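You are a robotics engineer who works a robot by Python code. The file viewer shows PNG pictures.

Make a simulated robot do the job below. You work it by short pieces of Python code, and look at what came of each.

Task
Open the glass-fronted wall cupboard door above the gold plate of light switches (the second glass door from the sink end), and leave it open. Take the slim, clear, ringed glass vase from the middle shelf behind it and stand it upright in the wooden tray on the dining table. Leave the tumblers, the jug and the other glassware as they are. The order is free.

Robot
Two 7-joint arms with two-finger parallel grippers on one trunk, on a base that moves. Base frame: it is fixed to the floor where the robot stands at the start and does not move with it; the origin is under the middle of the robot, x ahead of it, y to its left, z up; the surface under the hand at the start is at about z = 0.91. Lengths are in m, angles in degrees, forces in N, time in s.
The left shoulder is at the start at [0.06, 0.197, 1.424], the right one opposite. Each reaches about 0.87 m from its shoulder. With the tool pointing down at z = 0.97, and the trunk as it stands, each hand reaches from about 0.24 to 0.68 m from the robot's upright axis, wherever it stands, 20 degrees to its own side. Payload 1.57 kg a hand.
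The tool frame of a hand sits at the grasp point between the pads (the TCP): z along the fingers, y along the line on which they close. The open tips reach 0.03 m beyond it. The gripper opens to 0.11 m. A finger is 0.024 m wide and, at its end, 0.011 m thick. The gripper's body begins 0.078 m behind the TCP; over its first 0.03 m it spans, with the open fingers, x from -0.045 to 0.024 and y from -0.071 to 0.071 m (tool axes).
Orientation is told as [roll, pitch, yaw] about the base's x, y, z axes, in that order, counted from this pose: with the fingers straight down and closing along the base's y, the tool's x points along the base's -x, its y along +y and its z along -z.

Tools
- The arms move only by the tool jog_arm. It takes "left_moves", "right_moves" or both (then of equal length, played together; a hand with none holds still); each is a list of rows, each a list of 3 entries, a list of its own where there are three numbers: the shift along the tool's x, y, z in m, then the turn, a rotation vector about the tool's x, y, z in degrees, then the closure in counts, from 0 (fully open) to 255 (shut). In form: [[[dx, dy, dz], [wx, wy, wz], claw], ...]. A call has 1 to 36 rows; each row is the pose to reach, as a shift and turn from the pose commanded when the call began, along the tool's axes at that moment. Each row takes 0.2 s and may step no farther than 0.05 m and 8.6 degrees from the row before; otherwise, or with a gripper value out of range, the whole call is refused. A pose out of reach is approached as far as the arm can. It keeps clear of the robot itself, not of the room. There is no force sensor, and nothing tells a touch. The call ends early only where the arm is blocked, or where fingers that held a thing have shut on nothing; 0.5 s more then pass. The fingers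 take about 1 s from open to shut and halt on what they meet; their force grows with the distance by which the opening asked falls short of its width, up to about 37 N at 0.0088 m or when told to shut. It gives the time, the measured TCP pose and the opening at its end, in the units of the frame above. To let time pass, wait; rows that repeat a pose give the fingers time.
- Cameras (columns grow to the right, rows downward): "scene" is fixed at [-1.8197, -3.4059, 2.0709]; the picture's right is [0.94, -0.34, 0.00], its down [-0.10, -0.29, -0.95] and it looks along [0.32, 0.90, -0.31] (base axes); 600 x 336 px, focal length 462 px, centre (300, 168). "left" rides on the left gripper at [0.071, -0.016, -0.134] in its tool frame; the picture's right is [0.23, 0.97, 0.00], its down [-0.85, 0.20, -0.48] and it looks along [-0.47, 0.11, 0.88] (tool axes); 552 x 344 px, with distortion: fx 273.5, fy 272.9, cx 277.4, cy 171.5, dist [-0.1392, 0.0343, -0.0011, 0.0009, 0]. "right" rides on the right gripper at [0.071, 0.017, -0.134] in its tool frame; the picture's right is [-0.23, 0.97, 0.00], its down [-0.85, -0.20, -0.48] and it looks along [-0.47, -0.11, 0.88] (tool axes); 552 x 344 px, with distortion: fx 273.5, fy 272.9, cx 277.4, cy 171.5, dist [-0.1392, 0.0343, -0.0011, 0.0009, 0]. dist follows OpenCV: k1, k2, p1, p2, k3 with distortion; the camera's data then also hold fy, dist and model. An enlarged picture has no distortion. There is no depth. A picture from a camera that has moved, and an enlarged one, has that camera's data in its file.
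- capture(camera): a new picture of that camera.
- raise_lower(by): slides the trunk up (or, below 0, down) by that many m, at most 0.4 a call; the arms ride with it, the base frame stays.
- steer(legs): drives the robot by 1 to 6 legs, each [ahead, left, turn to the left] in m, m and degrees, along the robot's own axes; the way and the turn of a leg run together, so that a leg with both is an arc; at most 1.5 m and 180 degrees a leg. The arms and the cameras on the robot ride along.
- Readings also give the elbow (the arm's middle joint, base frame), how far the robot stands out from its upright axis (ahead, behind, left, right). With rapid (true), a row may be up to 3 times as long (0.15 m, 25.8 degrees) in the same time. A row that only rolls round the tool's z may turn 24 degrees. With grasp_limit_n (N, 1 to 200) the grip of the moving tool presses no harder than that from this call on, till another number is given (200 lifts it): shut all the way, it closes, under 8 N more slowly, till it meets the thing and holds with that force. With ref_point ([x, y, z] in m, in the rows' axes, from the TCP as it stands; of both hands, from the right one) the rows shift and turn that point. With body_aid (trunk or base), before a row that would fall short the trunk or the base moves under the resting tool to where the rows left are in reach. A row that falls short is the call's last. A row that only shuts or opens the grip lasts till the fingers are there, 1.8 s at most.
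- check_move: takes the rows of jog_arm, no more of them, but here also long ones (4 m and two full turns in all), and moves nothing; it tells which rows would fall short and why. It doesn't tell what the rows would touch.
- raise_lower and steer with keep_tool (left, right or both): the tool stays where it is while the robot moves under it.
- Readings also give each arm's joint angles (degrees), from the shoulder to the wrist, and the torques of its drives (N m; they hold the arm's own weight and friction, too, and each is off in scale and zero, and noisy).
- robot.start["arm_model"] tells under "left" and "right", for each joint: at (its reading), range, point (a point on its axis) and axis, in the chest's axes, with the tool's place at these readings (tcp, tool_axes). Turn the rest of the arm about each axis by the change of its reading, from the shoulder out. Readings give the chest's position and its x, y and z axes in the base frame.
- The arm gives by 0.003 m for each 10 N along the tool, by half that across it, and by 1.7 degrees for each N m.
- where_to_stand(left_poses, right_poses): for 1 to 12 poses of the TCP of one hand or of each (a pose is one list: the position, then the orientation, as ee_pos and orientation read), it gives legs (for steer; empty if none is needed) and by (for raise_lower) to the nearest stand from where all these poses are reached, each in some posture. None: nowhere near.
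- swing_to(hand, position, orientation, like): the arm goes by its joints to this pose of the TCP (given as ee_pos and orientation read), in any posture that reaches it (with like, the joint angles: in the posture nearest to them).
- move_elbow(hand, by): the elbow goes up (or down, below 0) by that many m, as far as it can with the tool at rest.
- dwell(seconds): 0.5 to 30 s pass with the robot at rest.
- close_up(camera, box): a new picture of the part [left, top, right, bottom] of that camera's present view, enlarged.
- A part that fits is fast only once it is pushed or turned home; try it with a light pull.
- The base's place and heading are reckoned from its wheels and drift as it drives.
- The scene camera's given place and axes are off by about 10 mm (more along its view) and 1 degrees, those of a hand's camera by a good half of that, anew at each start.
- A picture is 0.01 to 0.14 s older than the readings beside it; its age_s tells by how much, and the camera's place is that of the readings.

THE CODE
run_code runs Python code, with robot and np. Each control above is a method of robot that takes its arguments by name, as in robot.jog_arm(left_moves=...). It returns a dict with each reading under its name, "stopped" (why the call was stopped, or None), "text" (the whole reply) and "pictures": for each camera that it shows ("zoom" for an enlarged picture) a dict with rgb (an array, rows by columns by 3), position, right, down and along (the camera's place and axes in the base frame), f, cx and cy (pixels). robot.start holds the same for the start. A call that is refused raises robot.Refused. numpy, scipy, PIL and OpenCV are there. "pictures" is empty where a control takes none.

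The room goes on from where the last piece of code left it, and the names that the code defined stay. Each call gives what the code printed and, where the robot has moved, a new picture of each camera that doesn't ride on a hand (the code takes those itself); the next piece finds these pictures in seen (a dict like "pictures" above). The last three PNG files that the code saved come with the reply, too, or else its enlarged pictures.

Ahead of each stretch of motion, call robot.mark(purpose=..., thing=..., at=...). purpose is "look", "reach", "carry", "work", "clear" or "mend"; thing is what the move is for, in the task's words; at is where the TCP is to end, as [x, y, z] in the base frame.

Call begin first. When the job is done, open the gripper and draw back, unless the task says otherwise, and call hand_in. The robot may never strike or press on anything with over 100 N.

Request:
begin()

```text
The code runs in /workdir/runs/start0.
clock: 0.0
left_ee_pos: [0.3788, 0.0243, 0.9984]
left_orientation: [0.1, 0.1, 0.0]
left_gripper_width: 0.1099
left_joint angles: [-27.8, 60.4, 0.6, 112.5, -4.4, 7.0, 32.4]
left_joint torques: [0.24, -19.59, 0.27, -2.07, -0.07, 0.06, 0.01]
left_elbow: [0.3162, 0.0639, 1.5431]
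right_ee_pos: [0.3734, -0.2521, 0.9984]
right_orientation: [0.1, 0.1, 0.0]
right_gripper_width: 0.1104
right_joint angles: [9.8, 59.0, 0.0, 121.9, -2.9, -0.9, -6.9]
right_joint torques: [-0.09, -13.04, -1.05, 0.21, -0.22, -0.14, 0.02]
right_elbow: [0.3404, -0.2434, 1.5505]
trunk travel left (down, up): [-0.919, 0.071]
robot x, y, heading: [-0.0028, 0.0012, 0.5]
stands out: [0.433, 0.328, 0.303, 0.323]
chest position: [0.0042, -0.002, 1.4238]
chest axes: [[1.0, 0.0, -0.0024], [0.0, 1.0, 0.0011], [0.0024, -0.0011, 1.0]]
at 0 s; pictures: scene
```

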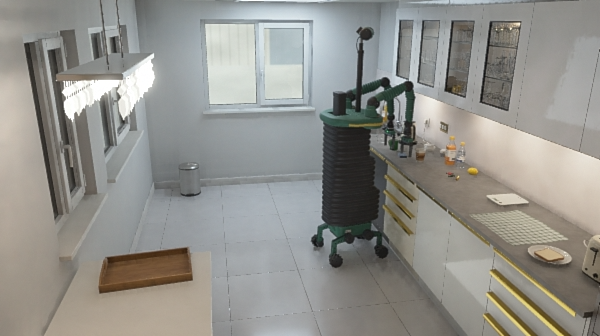

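```python
import numpy as np, cv2
from PIL import Image
print(robot.start.keys())
print(robot.start['arm_model'])
p=robot.start['pictures']['scene']
print({k:v for k,v in p.items() if k!='rgb'})
def save(r,name,scale=1):
    p=r if 'rgb' in r else list(r['pictures'].values())[0]
    im=Image.fromarray(p['rgb'])
    if scale!=1: im=im.resize((int(im.width*scale),int(im.height*scale)),Image.LANCZOS)
    im.save(name)
    return p
z1=save(robot.close_up(camera='scene',box=[370,0,550,190]),'a.png')
print(z1['rgb'].shape,{k:v for k,v in z1.items() if k!='rgb'})
l0=save(robot.capture(camera='left'),'l.png',2)
r0=save(robot.capture(camera='right'),'r.png',2)
print({k:v for k,v in l0.items() if k!='rgb'})
```

```text
dict_keys(['stopped', 'text', 'clock', 'left_ee_pos', 'left_orientation', 'left_gripper_width', 'left_joint angles', 'left_joint torques', 'left_elbow', 'right_ee_pos', 'right_orientation', 'right_gripper_width', 'right_joint angles', 'right_joint torques', 'right_elbow', 'trunk travel left (down, up)', 'robot x, y, heading', 'stands out', 'chest position', 'chest axes', 'pictures', 'arm_model'])
{'left': {'at': [-27.83, 60.4, 0.58, 112.51, -4.36, 7.02, 32.44], 'range': [[-129.0, 129.0], [-18.0, 155.0], [-147.0, 147.0], [2.0, 147.0], [-164.0, 164.0], [-115.0, 115.0], [-172.0, 172.0]], 'point': [[0.0568, 0.1987, -0.0991], [0.0566, 0.1988, 0.0009], [0.1281, 0.161, 0.0471], [0.3105, 0.0643, 0.1242], [0.3521, 0.0412, 0.0305], [0.3746, 0.0271, -0.1782], [0.3749, 0.027, -0.2482]], 'axis': [[-0.0024, 0.0011, 1.0], [0.4668, 0.8843, 0.0001], [-0.7678, 0.4054, -0.4962], [0.4712, 0.882, -0.0086], [-0.107, 0.0669, 0.992], [0.5365, 0.8439, 0.001], [-0.0039, 0.0013, 1.0]], 'slides': [False, False, False, False, False, False, False], 'tcp': [0.3756, 0.0268, -0.4212], 'tool_axes':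 [[-1.0, 0.0, -0.0039], [0.0, 1.0, -0.0013], [0.0039, -0.0013, -1.0]]}, 'right': {'at': [9.79, 58.96, -0.01, 121.9, -2.91, -0.93, -6.88], 'range': [[-129.0, 129.0], [-18.0, 155.0], [-147.0, 147.0], [2.0, 147.0], [-164.0, 164.0], [-115.0, 115.0], [-172.0, 172.0]], 'point': [[0.0568, -0.1957, -0.0987], [0.0566, -0.1956, 0.0013], [0.1351, -0.2091, 0.0496], [0.3365, -0.2438, 0.1318], [0.3703, -0.2497, 0.0324], [0.3677, -0.2494, -0.178], [0.368, -0.2495, -0.248]], 'axis': [[0.0024, -0.0011, -1.0], [0.17, 0.9854, -0.0007], [0.8431, -0.145, 0.5179], [0.17, 0.9854, -0.0008], [-0.0123, 0.0013, -0.9999], [0.1198, 0.9928, -0.0002], [0.0038, -0.0006, -1.0]], 'slides': [False, False, False, False, False, False, False], 'tcp': [0.3686, -0.2496, -0.421], 'tool_axes': [[-1.0, 0.0001, -0.0038], [0.0001, 1.0, -0.0006], [0.0038, -0.0006, -1.0]]}}
{'position': array([-1.8197, -3.4059,  2.0709]), 'right': array([ 0.9403, -0.3403,  0.    ]), 'down': array([-0.1044, -0.2884, -0.9518]), 'along': array([ 0.3239,  0.895 , -0.3067]), 'f': 461.6, 'cx': 300.0, 'cy': 168.0, 'age_s': 0.07}
(336, 600, 3) {'position': array([-1.8197, -3.4059,  2.0709]), 'right': array([ 0.9403, -0.3403,  0.    ]), 'down': array([-0.1044, -0.2884, -0.9518]), 'along': array([ 0.3239,  0.895 , -0.3067]), 'f': 816.3, 'cx': 69.5, 'cy': 297.1, 'age_s': 0.07}
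{'position': array([0.3075, 0.0075, 1.1324]), 'right': array([-0.2261,  0.9741,  0.0011]), 'down': array([0.8562, 0.1982, 0.4771]), 'along': array([ 0.4645,  0.1089, -0.8788]), 'f': 273.5, 'cx': 277.4, 'cy': 171.5, 'fy': 272.9, 'dist': array([-0.1392,  0.0343, -0.0011,  0.0009,  0.    ]), 'model': 'radial', 'age_s': 0.043}
at 0 s; pictures: a.png, l.png, r.png
```

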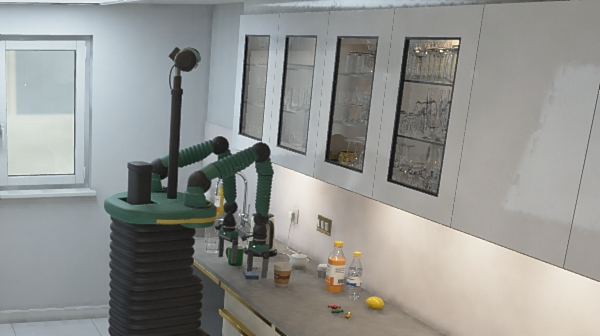

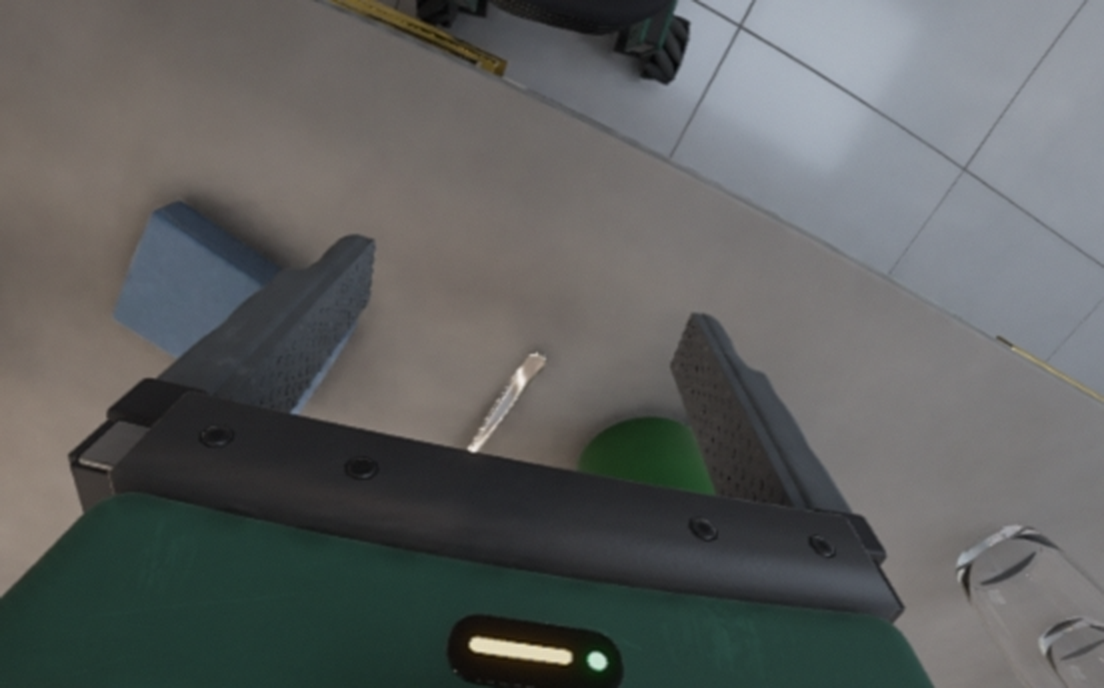

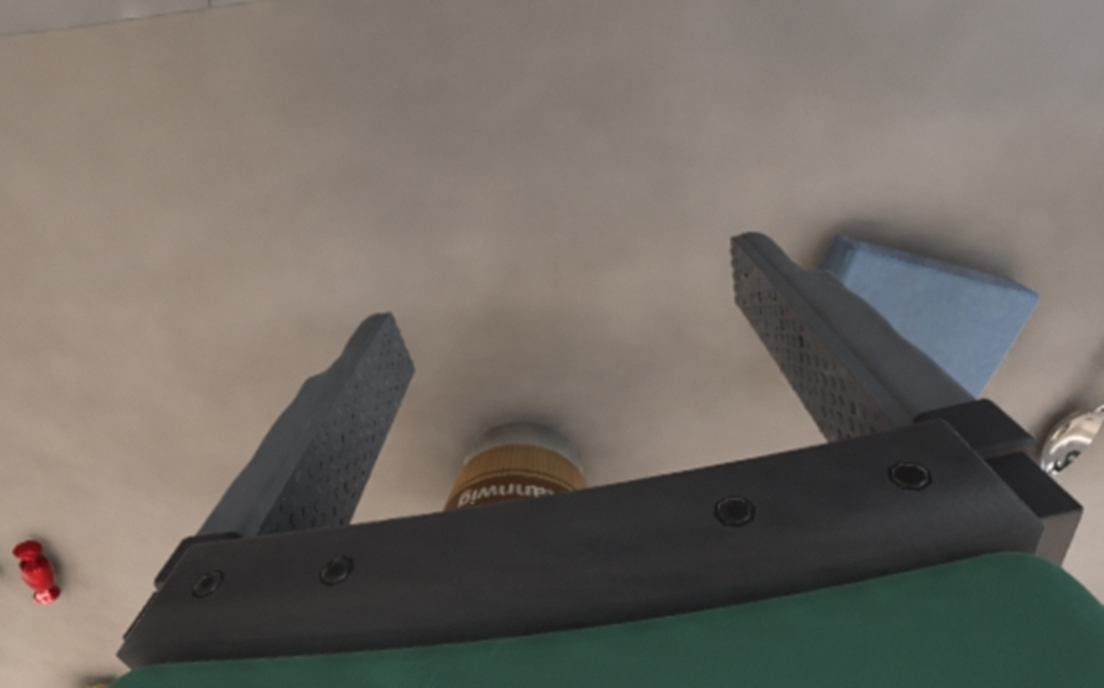

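```python
z2=save(robot.close_up(camera='scene',box=[385,5,485,105]),'a.png',2)
z3=save(robot.close_up(camera='scene',box=[390,95,490,195]),'b.png',2)
z4=save(robot.close_up(camera='scene',box=[405,35,455,91]),'c.png',2)
for z in (z2,z3,z4): print({k:v for k,v in z.items() if k!='rgb'})
```

```text
{'position': array([-1.8197, -3.4059,  2.0709]), 'right': array([ 0.9403, -0.3403,  0.    ]), 'down': array([-0.1044, -0.2884, -0.9518]), 'along': array([ 0.3239,  0.895 , -0.3067]), 'f': 1550.9, 'cx': -153.6, 'cy': 547.7, 'age_s': 0.07}
{'position': array([-1.8197, -3.4059,  2.0709]), 'right': array([ 0.9403, -0.3403,  0.    ]), 'down': array([-0.1044, -0.2884, -0.9518]), 'along': array([ 0.3239,  0.895 , -0.3067]), 'f': 1550.9, 'cx': -170.4, 'cy': 245.3, 'age_s': 0.07}
{'position': array([-1.8197, -3.4059,  2.0709]), 'right': array([ 0.9403, -0.3403,  0.    ]), 'down': array([-0.1044, -0.2884, -0.9518]), 'along': array([ 0.3239,  0.895 , -0.3067]), 'f': 2769.5, 'cx': -480.0, 'cy': 798.0, 'age_s': 0.07}
at 0 s; pictures: a.png, b.png, c.png
```

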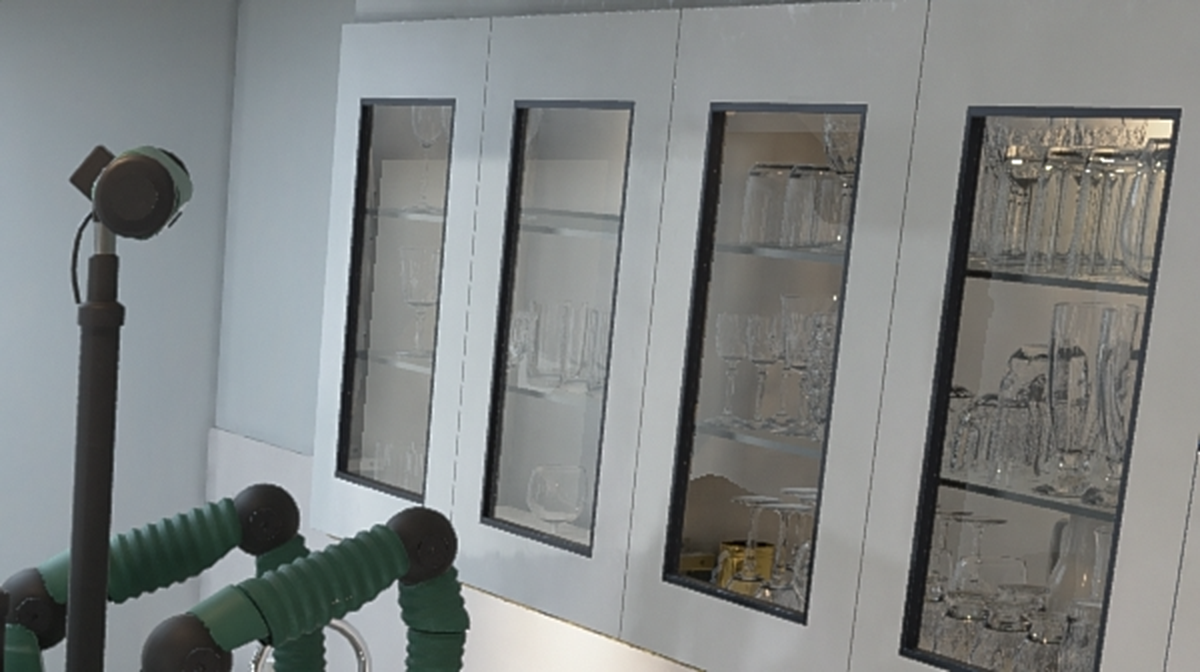

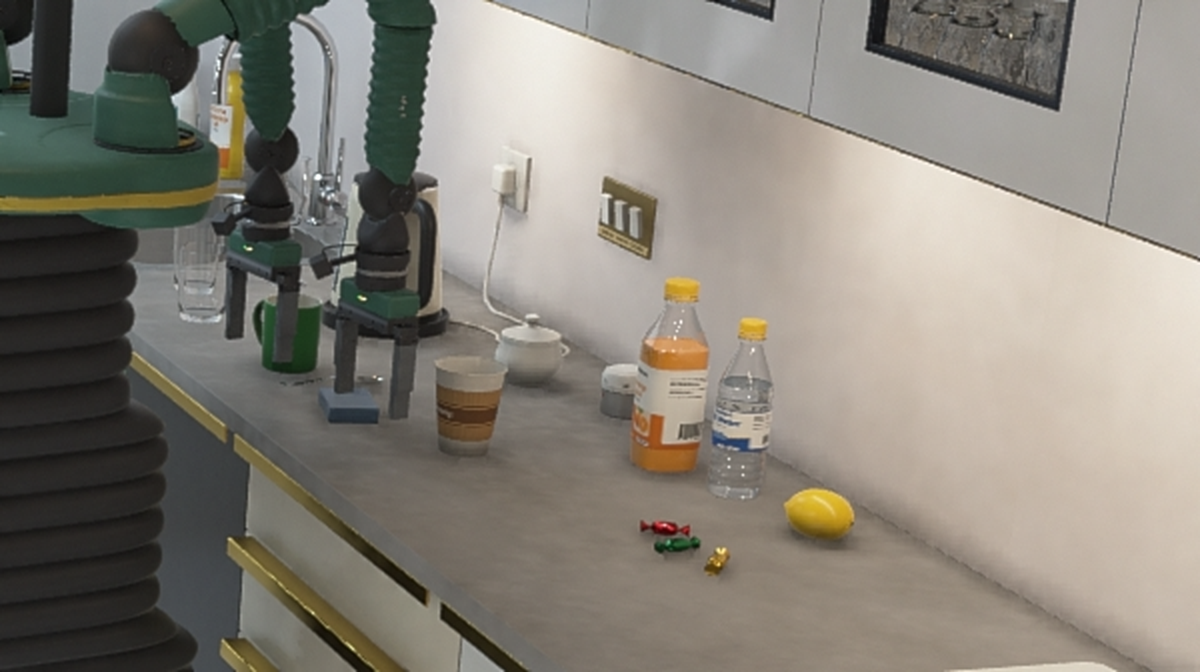

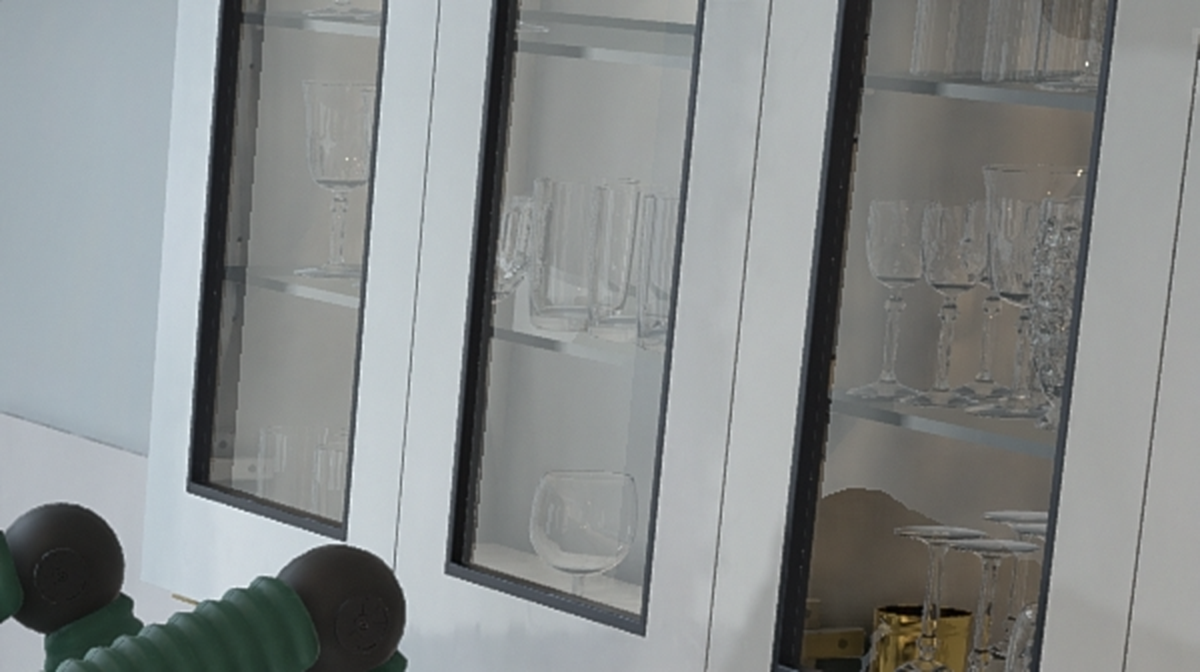

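```python
def ray(p,u,v):
    if 'dist' in p and p['dist'] is not None:
        K=np.array([[p['f'],0,p['cx']],[0,p.get('fy',p['f']),p['cy']],[0,0,1]])
        x,y=cv2.undistortPointsIter(np.array([[[u,v]]],float),K,np.array(p['dist']),None,None,(3,100,1e-9))[0,0]
    else:
        x=(u-p['cx'])/p['f'];y=(v-p['cy'])/p.get('fy',p['f'])
    d=p['right']*x+p['down']*y+p['along']
    return np.array(p['position']),d/np.linalg.norm(d)
def hit(p,u,v,ax,val,s=1):
    o,d=ray(p,u/s,v/s); return o+d*(val-o[ax])/d[ax]
def proj(p,P):
    q=np.array(P)-p['position']; c=np.array([q@p['right'],q@p['down'],q@p['along']])
    K=np.array([[p['f'],0,p['cx']],[0,p.get('fy',p['f']),p['cy']],[0,0,1]])
    return cv2.projectPoints(c[None],np.zeros(3),np.zeros(3),K,np.array(p.get('dist',np.zeros(5)),float))[0][0,0]
def tri(obs):
    A=np.zeros((3,3));b=np.zeros(3);R=[]
    for p,u,v,s in obs:
        o,d=ray(p,u/s,v/s);M=np.eye(3)-np.outer(d,d);A+=M;b+=M@o;R.append((o,M))
    X=np.linalg.solve(A,b);return X,[round(float(np.linalg.norm(M@(X-o))),4) for o,M in R]
np.set_printoptions(precision=4,suppress=True)
print('counter edge L',hit(l0,510,82,2,.91,2),hit(l0,890,275,2,.91,2),hit(l0,1090,402,2,.91,2))
print('counter edge R',hit(r0,10,37,2,.91,2),hit(r0,240,5,2,.91,2))
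print('counter edge scene',hit(z3,240,420,2,.91,2),hit(z3,540,655,2,.91,2))
print('wall',hit(z3,800,470,2,.91,2),hit(z3,1100,642,2,.91,2),hit(z3,580,345,2,.91,2))
print('blue', tri([(l0,113,316,2),(r0,975,398,2)]))
for n in ('left','right'):
    print(n,proj(z3,robot.start[n+'_ee_pos'])*2,proj(z2,robot.start[n+'_elbow'])*2)
for X in (0.5,0.53,0.56):
    print(X,[hit(z2,u,v,0,X,2) for u,v in [(310,528),(447,575),(620,638),(343,25),(491,17),(681,9)]],hit(z3,808,116,0,X,2),hit(z3,1106,226,0,X,2))
print('plate',hit(z3,628,218,0,.88,2))
z5=save(robot.close_up(camera='scene',box=[390,70,440,100]),'a.png',2)
z6=save(robot.close_up(camera='scene',box=[40,225,240,336]),'b.png',2)
z7=save(robot.close_up(camera='scene',box=[290,140,450,280]),'c.png',2)
```

```text
counter edge L [ 0.3197 -0.0068  0.91  ] [0.3563 0.176  0.91  ] [0.3945 0.3372 0.91  ]
counter edge R [ 0.2357 -0.4447  0.91  ] [ 0.2532 -0.346   0.91  ]
counter edge scene [0.2263 0.0065 0.91  ] [ 0.0831 -0.8605  0.91  ]
wall [ 0.7713 -0.4232  0.91  ] [ 0.664  -1.0297  0.91  ] [0.8738 0.1718 0.91  ]
blue (array([ 0.419 , -0.1208,  0.9894]), [0.0113, 0.0113])
left [338.2155 341.2181] [341.1924 530.2847]
right [453.4851 396.0584] [495.5868 555.4726]
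0.5 [array([0.5   , 0.4451, 1.4907]), array([0.5   , 0.0963, 1.4727]), array([ 0.5   , -0.2807,  1.4489]), array([0.5   , 0.4386, 2.1615]), array([0.5   , 0.0908, 2.1642]), array([ 0.5   , -0.2864,  2.1646])] [ 0.5    -0.683   1.4213] [ 0.5    -1.1179  1.3928]
0.53 [array([0.53  , 0.4949, 1.4832]), array([0.53  , 0.1416, 1.4649]), array([ 0.53  , -0.2402,  1.4409]), array([0.53  , 0.4883, 2.1627]), array([0.53  , 0.136 , 2.1654]), array([ 0.53  , -0.2461,  2.1658])] [ 0.53   -0.6478  1.4129] [ 0.53   -1.0883  1.384 ]
0.56 [array([0.56  , 0.5447, 1.4757]), array([0.56  , 0.1869, 1.4572]), array([ 0.56  , -0.1998,  1.4328]), array([0.56  , 0.5381, 2.1638]), array([0.56  , 0.1812, 2.1666]), array([ 0.56  , -0.2058,  2.167 ])] [ 0.56   -0.6125  1.4045] [ 0.56   -1.0587  1.3752]
plate [0.88   0.1005 1.1101]
at 0 s; pictures: a.png, b.png, c.png
```

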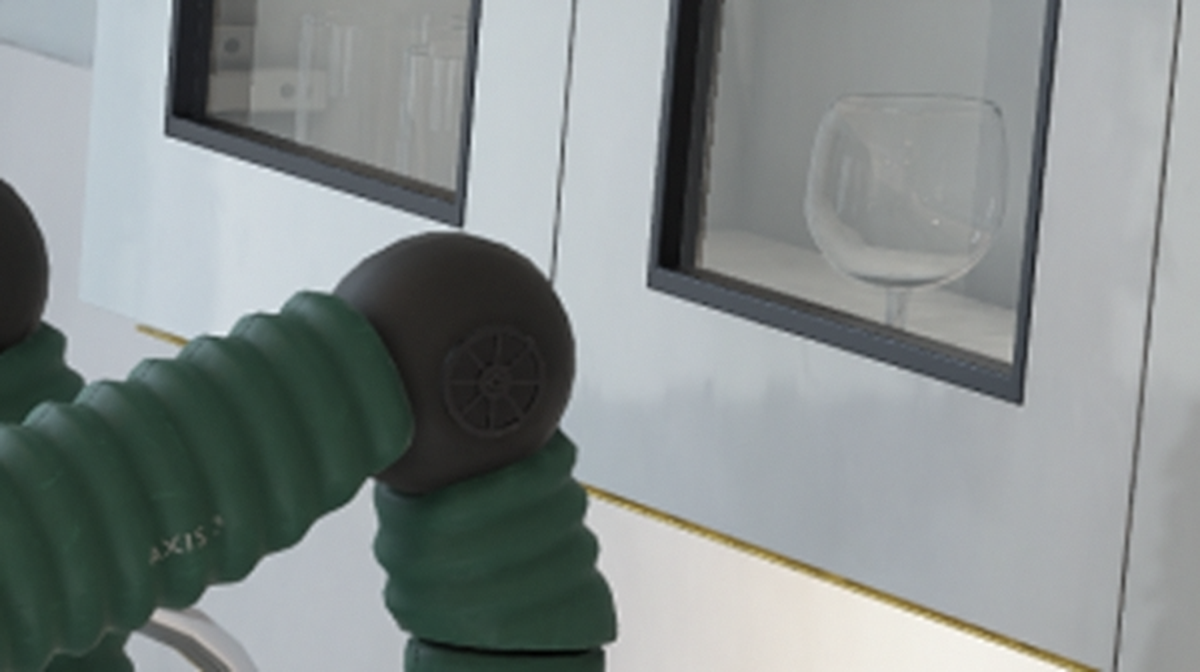

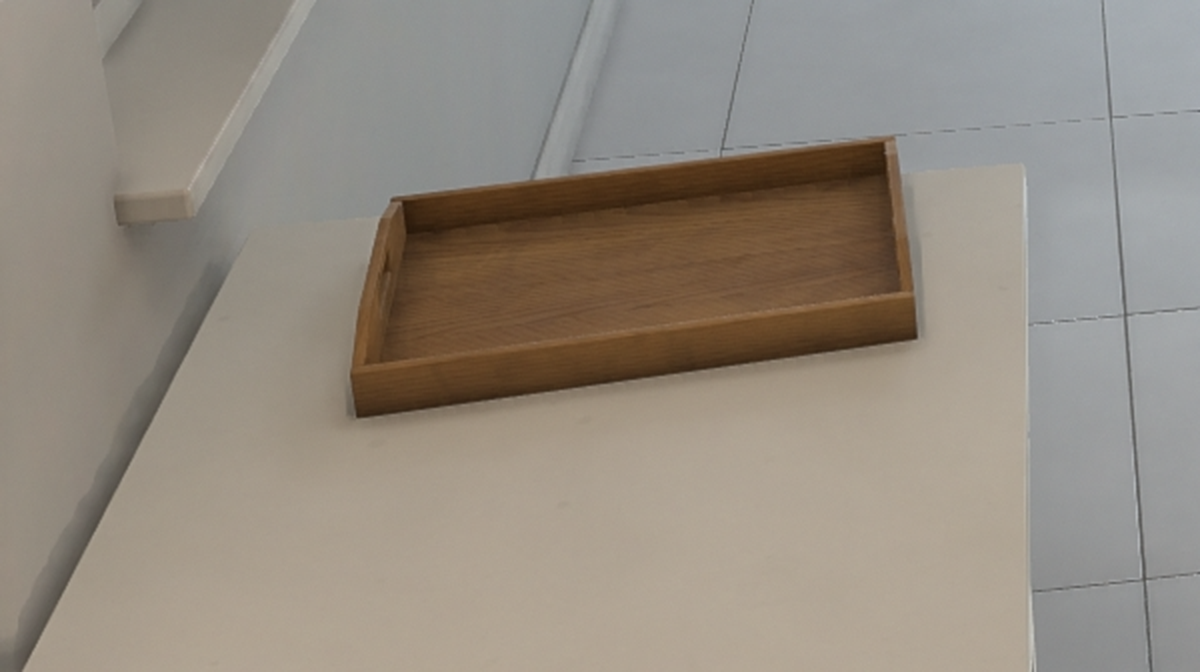

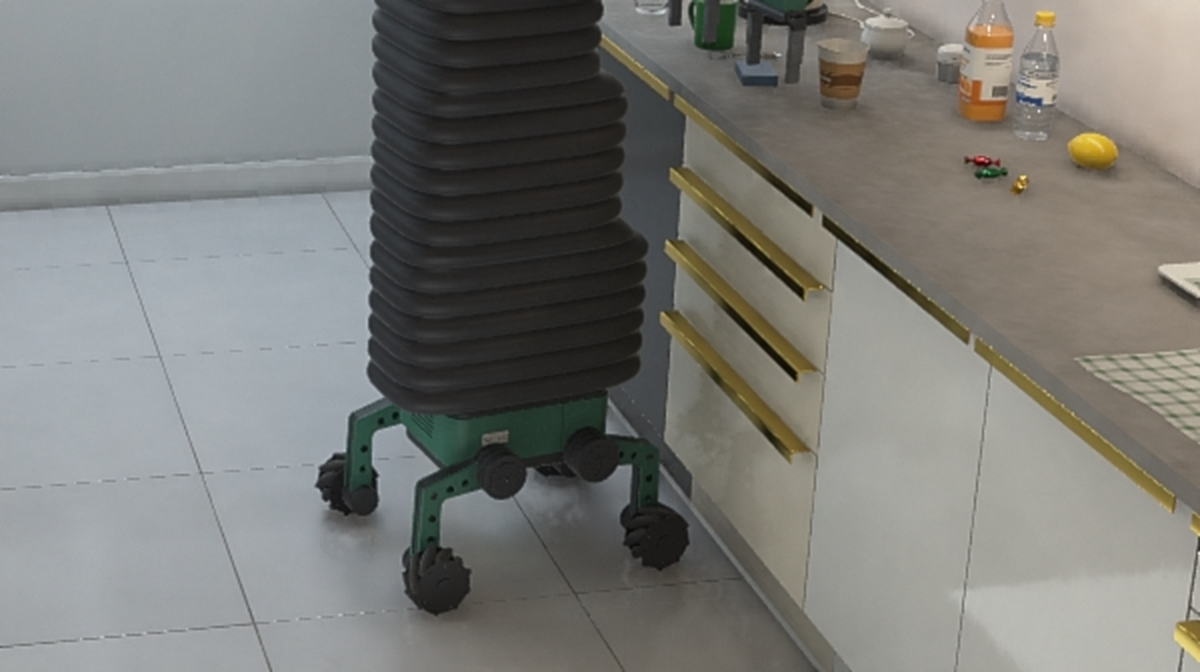

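```python
from scipy.spatial.transform import Rotation as Rot
from scipy.optimize import least_squares
z8=save(robot.close_up(camera='scene',box=[378,130,432,160]),'a.png',2)
z9=save(robot.close_up(camera='scene',box=[425,85,479,115]),'b.png',2)
z10=save(robot.close_up(camera='scene',box=[400,45,454,75]),'c.png',2)
```

```text
at 0 s; pictures: a.png, b.png, c.png
```

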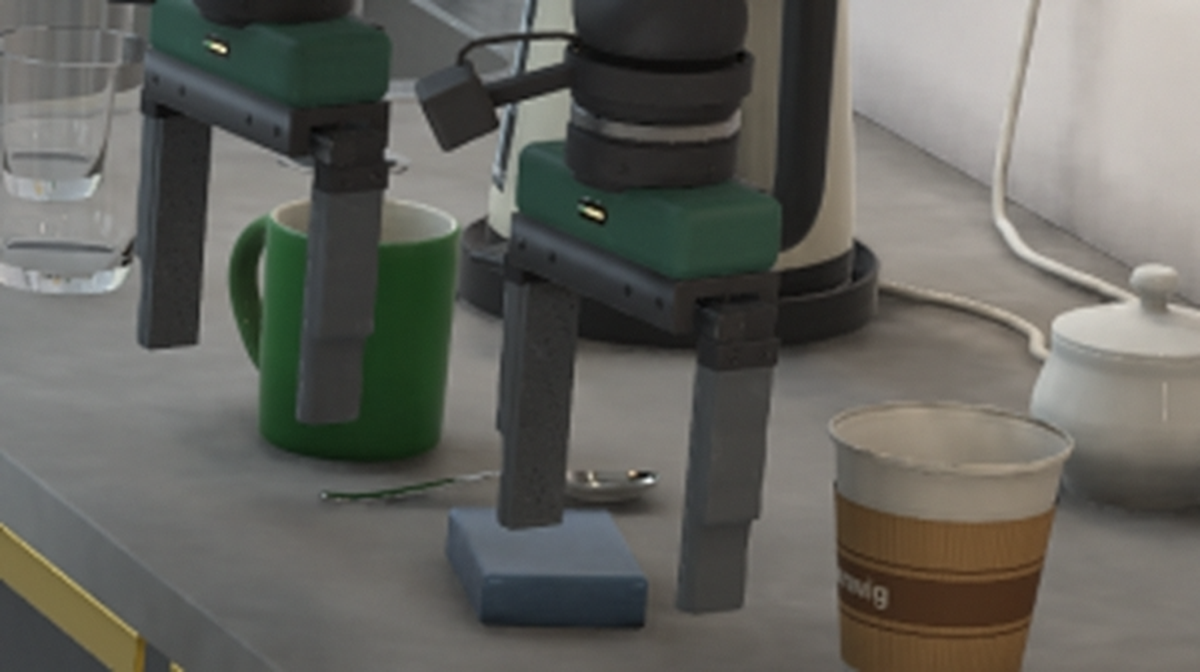

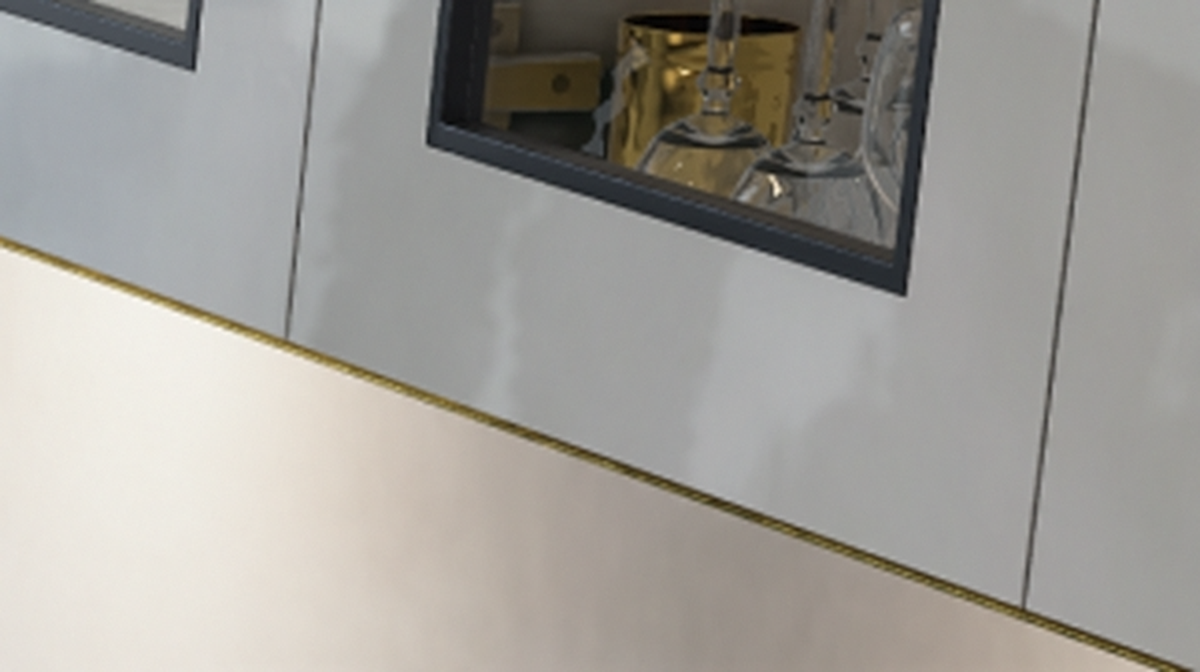

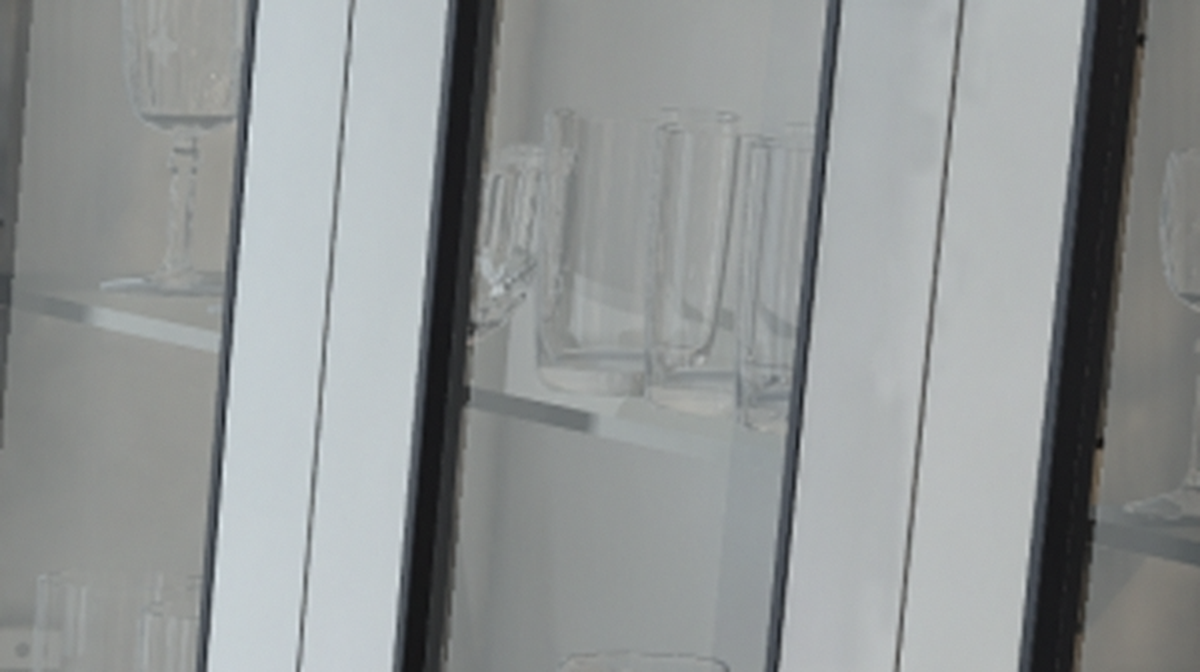

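```python
S=robot.start
def corr(p,rv,dp=np.zeros(3)):
    R=Rot.from_rotvec(rv).as_matrix(); q=dict(p)
    for k in('right','down','along'): q[k]=R@p[k]
    q['position']=p['position']+dp
    return q
tipL=np.array(S['left_ee_pos'])-[0,0,.03];tipR=np.array(S['right_ee_pos'])-[0,0,.03]
pts=[(z8,tipL,(247,382)),(z8,tipR,(620,565)),(z2,S['left_elbow'],(267,518)),(z2,S['right_elbow'],(422,543))]
vert=[(z2,(681,9),(620,638)),(z2,(931,0),(848,670)),(z1,(484,4),(450,227),1)]
hor=[(z9,(0,237),(1190,666)),(z2,(343,25),(860,2)),(z3,(240,420),(540,655)),(z3,(800,470),(1100,642)),(z2,(360,99),(1181,109))]
def res(x):
    r=[]
    for p,P,uv in pts:
        r+=list((proj(corr(p,x[:3],x[4:7]),P)-np.array(uv)/2)/p['f']/0.001)
    for L,d in((vert,np.array([0,0,1.])),(hor,np.array([np.sin(x[3]),np.cos(x[3]),0]))):
        for l in L:
            s=l[3] if len(l)>3 else 2
            q=corr(l[0],x[:3]);a=ray(q,l[1][0]/s,l[1][1]/s)[1];b=ray(q,l[2][0]/s,l[2][1]/s)[1]
            n=np.cross(a,b);n/=np.linalg.norm(n);r.append(n@d/0.004)
    r+=list(x[4:7]/0.01)
    return r
o=least_squares(res,np.array([0,0,0,.2,0,0,0]));print(o.x,np.degrees(o.x[:4]),np.array(o.fun))
SC=o.x.copy()
def sc(p): return corr(p,SC[:3],SC[4:7])
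TH=-SC[3]
RR=Rot.from_euler('z',TH).as_matrix()   # room->base
def toR(P): return RR.T@np.array(P)
def toB(P): return RR@np.array(P)
def camR(p):
    q=dict(p)
    for k in('right','down','along','position'): q[k]=toR(p[k])
    return q
def hs(p,u,v,ax,val,s=2): return hit(camR(sc(p)),u,v,ax,val,s)
print('edge',hs(z3,240,420,2,.91),hs(z3,540,655,2,.91),toR([0.3197,-0.0068,.91]),toR([0.3945,0.3372,.91]),toR([0.2357,-0.4447,.91]))
print('wall',hs(z3,800,470,2,.91),hs(z3,1100,642,2,.91),hs(z3,580,345,2,.91))
for X in (0.56,0.59,0.62):
    print(X,[hs(z2,u,v,0,X) for u,v in [(310,528),(447,575),(620,638),(343,25),(491,17),(681,9)]],hs(z3,808,116,0,X),hs(z3,1106,226,0,X))
print('plate',hs(z3,628,218,0,.93))
print('shelf',hs(z10,470,390,0,.63),hs(z2,520,222,0,.63))
for Z in(.75,):
  print('tray',[hs(z6,u,v,2,Z) for u,v in [(357,417),(917,338),(1025,165),(250,228),(1030,650)]],[hs(z6,u,v,2,Z+.05) for u,v in [(352,373),(913,293),(893,137),(392,199)]])
```

```text
[-0.0057 -0.005  -0.0228  0.1835 -0.0002  0.0003 -0.0036] [-0.3245 -0.2881 -1.3051 10.5124] [ 0.7714 -0.1313  1.0801 -0.0132 -0.5573  0.056  -1.2137  0.2013 -0.6529
  0.2081 -0.4953 -0.2848 -0.135  -0.4622  0.7615 -0.2817 -0.0244  0.0322
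 -0.3571]
edge [ 0.2969 -0.0288  0.91  ] [ 0.2995 -0.8885  0.91  ] [0.3156 0.0516 0.91  ] [0.3264 0.4035 0.91  ] [ 0.3129 -0.3942  0.91  ]
wall [ 0.9066 -0.3475  0.91  ] [ 0.9028 -0.9529  0.91  ] [0.9075 0.2432 0.91  ]
0.56 [array([0.56  , 0.6161, 1.4594]), array([0.56 , 0.134, 1.463]), array([ 0.56  , -0.3532,  1.4625]), array([0.56  , 0.6202, 2.1508]), array([0.56  , 0.1389, 2.1527]), array([ 0.56  , -0.3493,  2.1523])] [ 0.56   -0.8382  1.46  ] [ 0.56   -1.326   1.4586]
0.59 [array([0.59  , 0.6907, 1.4489]), array([0.59  , 0.2003, 1.4525]), array([ 0.59  , -0.2954,  1.452 ]), array([0.59  , 0.6949, 2.1522]), array([0.59  , 0.2052, 2.1542]), array([ 0.59  , -0.2914,  2.1538])] [ 0.59   -0.7889  1.4494] [ 0.59   -1.2851  1.448 ]
0.62 [array([0.62  , 0.7653, 1.4383]), array([0.62  , 0.2665, 1.442 ]), array([ 0.62  , -0.2377,  1.4415]), array([0.62  , 0.7696, 2.1537]), array([0.62  , 0.2715, 2.1557]), array([ 0.62  , -0.2336,  2.1553])] [ 0.62   -0.7395  1.4389] [ 0.62   -1.2442  1.4374]
plate [0.93  0.187 1.106]
shelf [0.63   0.1531 1.7026] [0.63   0.1562 1.9069]
tray [array([-1.773 , -1.5338,  0.75  ]), array([-1.3191, -1.491 ,  0.75  ]), array([-1.2246, -1.1885,  0.75  ]), array([-1.9397, -1.1872,  0.75  ]), array([-1.2247, -1.9362,  0.75  ])] [array([-1.768 , -1.5474,  0.8   ]), array([-1.3191, -1.4999,  0.8   ]), array([-1.3474, -1.2042,  0.8   ]), array([-1.7959, -1.2482,  0.8   ])]
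at 0 s; pictures: none, as the robot has not moved
```

```python
for n,uv,top in [('orange',(666,458),(682,282)),('water',(735,490),(753,322)),('cup',(464,447),(470,365)),('mug',(290,362),(290,300)),('glass',(200,313),(200,228)),('kettle',(390,322),(395,178)),('sugar',(530,375),(532,316)),('jar',(622,410),(624,370))]:
    P=hs(z3,*uv,2,.91);print(n,P,hs(z3,*top,1,P[1])[2])
print('head',hs(z2,190,190,1,0),hs(z2,140,148,1,0),hs(z2,95,500,1,0))
print('chest',hs(z3,220,170,1,-0.15),hs(z3,170,226,1,-0.25),hs(z3,135,300,1,-.1),hs(z3,195,660,1,-.1))
AM=S['arm_model']
R0=np.diag([-1.,1,-1])
def o2R(o): return Rot.from_euler('xyz',o,degrees=True).as_matrix()@R0
def R2o(R): return Rot.from_matrix(R@R0.T).as_euler('xyz',degrees=True)
def fk(h,q):
    m=AM[h];R=np.eye(3);t=np.zeros(3);P=[]
    for i in range(7):
        a=np.array(m['axis'][i]);a=a/np.linalg.norm(a);p=np.array(m['point'][i])
        P.append(R@p+t)
        Ri=Rot.from_rotvec(a*np.radians(q[i]-m['at'][i])).as_matrix()
        t=R@(p-Ri@p)+t;R=R@Ri
    return R@np.array(m['tcp'])+t,R@np.array(m['tool_axes']).T,np.array(P)
def ik(h,P,R,q0,w=0.002,elz=None):
    rg=np.array(AM[h]['range'])
    def f(q):
        p,r,J=fk(h,q)
        e=[(p-P)*100,Rot.from_matrix(r@R.T).as_rotvec()*30,(q-q0)*w]
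        if elz is not None: e.append([(J[3][2]-elz)*10])
        return np.concatenate(e)
    o=least_squares(f,np.clip(q0,rg[:,0]+3.1,rg[:,1]-3.1),bounds=(rg[:,0]+3,rg[:,1]-3))
    return o.x,np.linalg.norm(o.fun[:6])
def Rz(a): return Rot.from_euler('z',a,degrees=True).as_matrix()
np.set_printoptions(precision=3,suppress=True,linewidth=160)
H=np.array([.59,-.3,0])
for C,tilt in [(np.array([-.03,.18,1.27]),0),(np.array([-.03,.18,1.27]),15)]:
  for flip in (0,180):
    q=np.array([40,90,-80,60,-90,-90,0.])
    print(C,tilt,flip)
    for a in (0,20,45,70,90,100):
        P=H+Rz(a)@[0,.33,1.43];R=Rz(a)@o2R([0,-180+tilt,0])@Rz(flip)
        if a==0:
            best=[]
            for k in range(12):
                qq,e=ik('right',P-C,R,np.array([30,90,np.random.choice([-80,80]),50,np.random.choice([-90,90]),np.random.choice([-90,90]),np.random.uniform(-150,150)]),w=.0002,elz=0)
                if e<.1 and not any(np.abs(qq-b).max()<10 for b in best): best.append(qq);print('  opt',qq.round(),fk('right',qq)[2][3]+C)
            best=[b for b in best if b[0]>0]
            if not best: break
            q=best[0]
        q,e=ik('right',P-C,R,q,elz=0);print(a,q.round(),round(e,2),fk('right',q)[2][3]+C)
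```

```text
orange [ 0.766  -0.2738  0.91  ] 1.1371033469661236
water [ 0.7856 -0.4082  0.91  ] 1.1207715660544526
cup [ 0.5349 -0.1883  0.91  ] 1.017776598832881
mug [0.4664 0.2255 0.91  ] 0.9988588302594479
glass [0.4357 0.4995 0.91  ] 1.0378801222049676
kettle [0.6916 0.406  0.91  ] 1.1234210923954302
sugar [0.7674 0.1095 0.91  ] 0.9936000199306481
jar [ 0.8121 -0.0679  0.91  ] 0.9648742129402306
head [0.1317 0.     1.9507] [0.0667 0.     1.9985] [0.0313 0.     1.5858]
chest [ 0.2007 -0.15    1.2696] [ 0.1037 -0.25    1.2263] [ 0.119  -0.1     1.0964] [ 0.2287 -0.1     0.6077]
[-0.03  0.18  1.27] 0 0
  opt [  24.   88.   69.   60.  -77. -107.  -34.] [ 0.325 -0.11   1.27 ]
  opt [ 24.  88.  69.  60. 103. 107. 146.] [ 0.325 -0.11   1.27 ]
  opt [ -33.   88.  -69.   60.   77. -107.   25.] [0.305 0.126 1.27 ]
  opt [ -33.   88.  -69.   60. -103.  107. -155.] [0.305 0.126 1.27 ]
0 [  24.   88.   69.   60.  -77. -107.  -34.] 0.0 [ 0.325 -0.11   1.27 ]
20 [  45.   89.   74.   98.  -91. -106.  -34.] 0.0 [ 0.272 -0.209  1.27 ]
45 [  70.   88.   73.  126.  -99. -105.  -12.] 0.0 [ 0.164 -0.297  1.27 ]
70 [  98.   88.   72.  132. -101. -104.   35.] 0.0 [ 0.015 -0.328  1.27 ]
90 [ 108.   88.   74.  119.  -96. -105.   79.] 0.0 [-0.039 -0.321  1.27 ]
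100 [ 107.   89.   74.  107.  -93. -105.  100.] 0.0 [-0.033 -0.322  1.27 ]
[-0.03  0.18  1.27] 0 180
  opt [  24.   88.   69.   60.  -77. -107.  146.] [ 0.325 -0.11   1.27 ]
  opt [ -33.   88.  -69.   60.   77. -107. -155.] [0.306 0.125 1.27 ]
  opt [ -33.   88.  -69.   60. -103.  107.   25.] [0.305 0.126 1.27 ]
  opt [ 24.  88.  69.  60. 103. 107. -34.] [ 0.325 -0.11   1.27 ]
0 [  24.   88.   69.   60.  -77. -107.  146.] 0.0 [ 0.325 -0.11   1.27 ]
20 [  45.   89.   74.   98.  -91. -106.  146.] 0.0 [ 0.272 -0.209  1.27 ]
45 [  70.   88.   73.  126.  -99. -105.  168.] 0.0 [ 0.164 -0.296  1.27 ]
70 [  78.   89.   69.  144. -103. -112.  169.] 13.38 [ 0.123 -0.313  1.266]
90 [  73.   97.   79.  144. -100. -112.  169.] 27.44 [ 0.15  -0.299  1.227]
100 [107.  89.  75. 107.  86. 105. 100.] 0.0 [-0.034 -0.322  1.267]
[-0.03  0.18  1.27] 15 0
  opt [-46.  89. -75.  84.  78. -92.  36.] [0.267 0.184 1.27 ]
  opt [ 36.  89.  75.  84. -76. -94. -46.] [ 0.299 -0.169  1.27 ]
  opt [ 36.  89.  75.  84. 104.  94. 134.] [ 0.299 -0.169  1.27 ]
0 [ 36.  89.  75.  84. -76. -94. -46.] 0.0 [ 0.299 -0.169  1.27 ]
20 [ 55.  89.  76. 114. -85. -92. -38.] 0.0 [ 0.233 -0.25   1.27 ]
45 [ 84.  88.  74. 133. -99. -88.  -5.] 0.0 [ 0.094 -0.321  1.27 ]
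70 [ 107.   88.   74.  128. -110.  -93.   47.] 0.0 [-0.034 -0.322  1.27 ]
90 [ 109.   89.   76.  107. -108. -103.   88.] 0.0 [-0.039 -0.321  1.27 ]
100 [ 103.   89.   76.   92. -104. -109.  107.] 0.0 [-0.012 -0.326  1.27 ]
[-0.03  0.18  1.27] 15 180
  opt [ -46.   89.  -75.   84.   78.  -92. -144.] [0.267 0.184 1.27 ]
  opt [ 36.  89.  75.  84. 104.  94. -46.] [ 0.299 -0.169  1.27 ]
  opt [ -46.   89.  -75.   84. -102.   92.   36.] [0.267 0.184 1.27 ]
0 [ 36.  89.  75.  84. 104.  94. -46.] 0.0 [ 0.299 -0.169  1.27 ]
20 [ 55.  89.  76. 114.  95.  92. -38.] 0.0 [ 0.233 -0.25   1.27 ]
45 [ 84.  88.  74. 133.  81.  88.  -5.] 0.0 [ 0.094 -0.321  1.27 ]
70 [107.  88.  74. 128.  70.  93.  47.] 0.0 [-0.034 -0.322  1.27 ]
90 [109.  89.  76. 107.  72. 103.  88.] 0.0 [-0.039 -0.321  1.27 ]
100 [103.  89.  76.  92.  76. 109. 107.] 0.0 [-0.012 -0.326  1.27 ]
at 0 s; pictures: none, as the robot has not moved
```

```python
ST=S
def show(r):
    global ST
    ST=r
    print('t',r['clock'],'stopped',r['stopped'],'base',r['robot x, y, heading'],'chestR',toR(r['chest position']),'travel',r['trunk travel left (down, up)'],'out',r['stands out'])
    for h in('left','right'):
        print(h,'R',toR(r[h+'_ee_pos']),R2o(RR.T@o2R(r[h+'_orientation'])).round(1),'w',r[h+'_gripper_width'],'q',r[h+'_joint angles'],'elb',toR(r[h+'_elbow']),'tq',r[h+'_joint torques'])
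    return r
robot.mark(purpose='reach',thing='glass-fronted wall cupboard door',at=toB([.59,.03,1.44]).tolist())
r=show(robot.steer(legs=[[-0.054,0.186,-11]]))
l1=save(robot.capture(camera='left'),'l.png',2)
r1=save(robot.capture(camera='right'),'r.png',2)
```

```text
t 2.8 stopped None base [-0.0346, 0.1942, -11.0] chestR [-0.066  0.175  1.423] travel [-0.919, 0.071] out [0.434, 0.319, 0.303, 0.327]
left R [0.311 0.198 0.999] [ 0.4  0.2 -0.6] w 0.1099 q [-24.5, 60.6, 4.5, 112.2, -29.0, 8.3, 55.4] elb [0.249 0.252 1.544] tq [0.77, -19.56, 0.31, -1.95, -0.12, 0.11, 0.05]
right R [ 0.301 -0.076  0.996] [ 0.5  0.2 -0.5] w 0.1104 q [10.2, 59.2, 0.1, 121.7, -3.1, -0.8, -7.0] elb [ 0.268 -0.07   1.553] tq [-0.68, -13.28, -0.99, 0.27, -0.17, -0.2, -0.03]
at 3 s; pictures: scene, l.png, r.png
```

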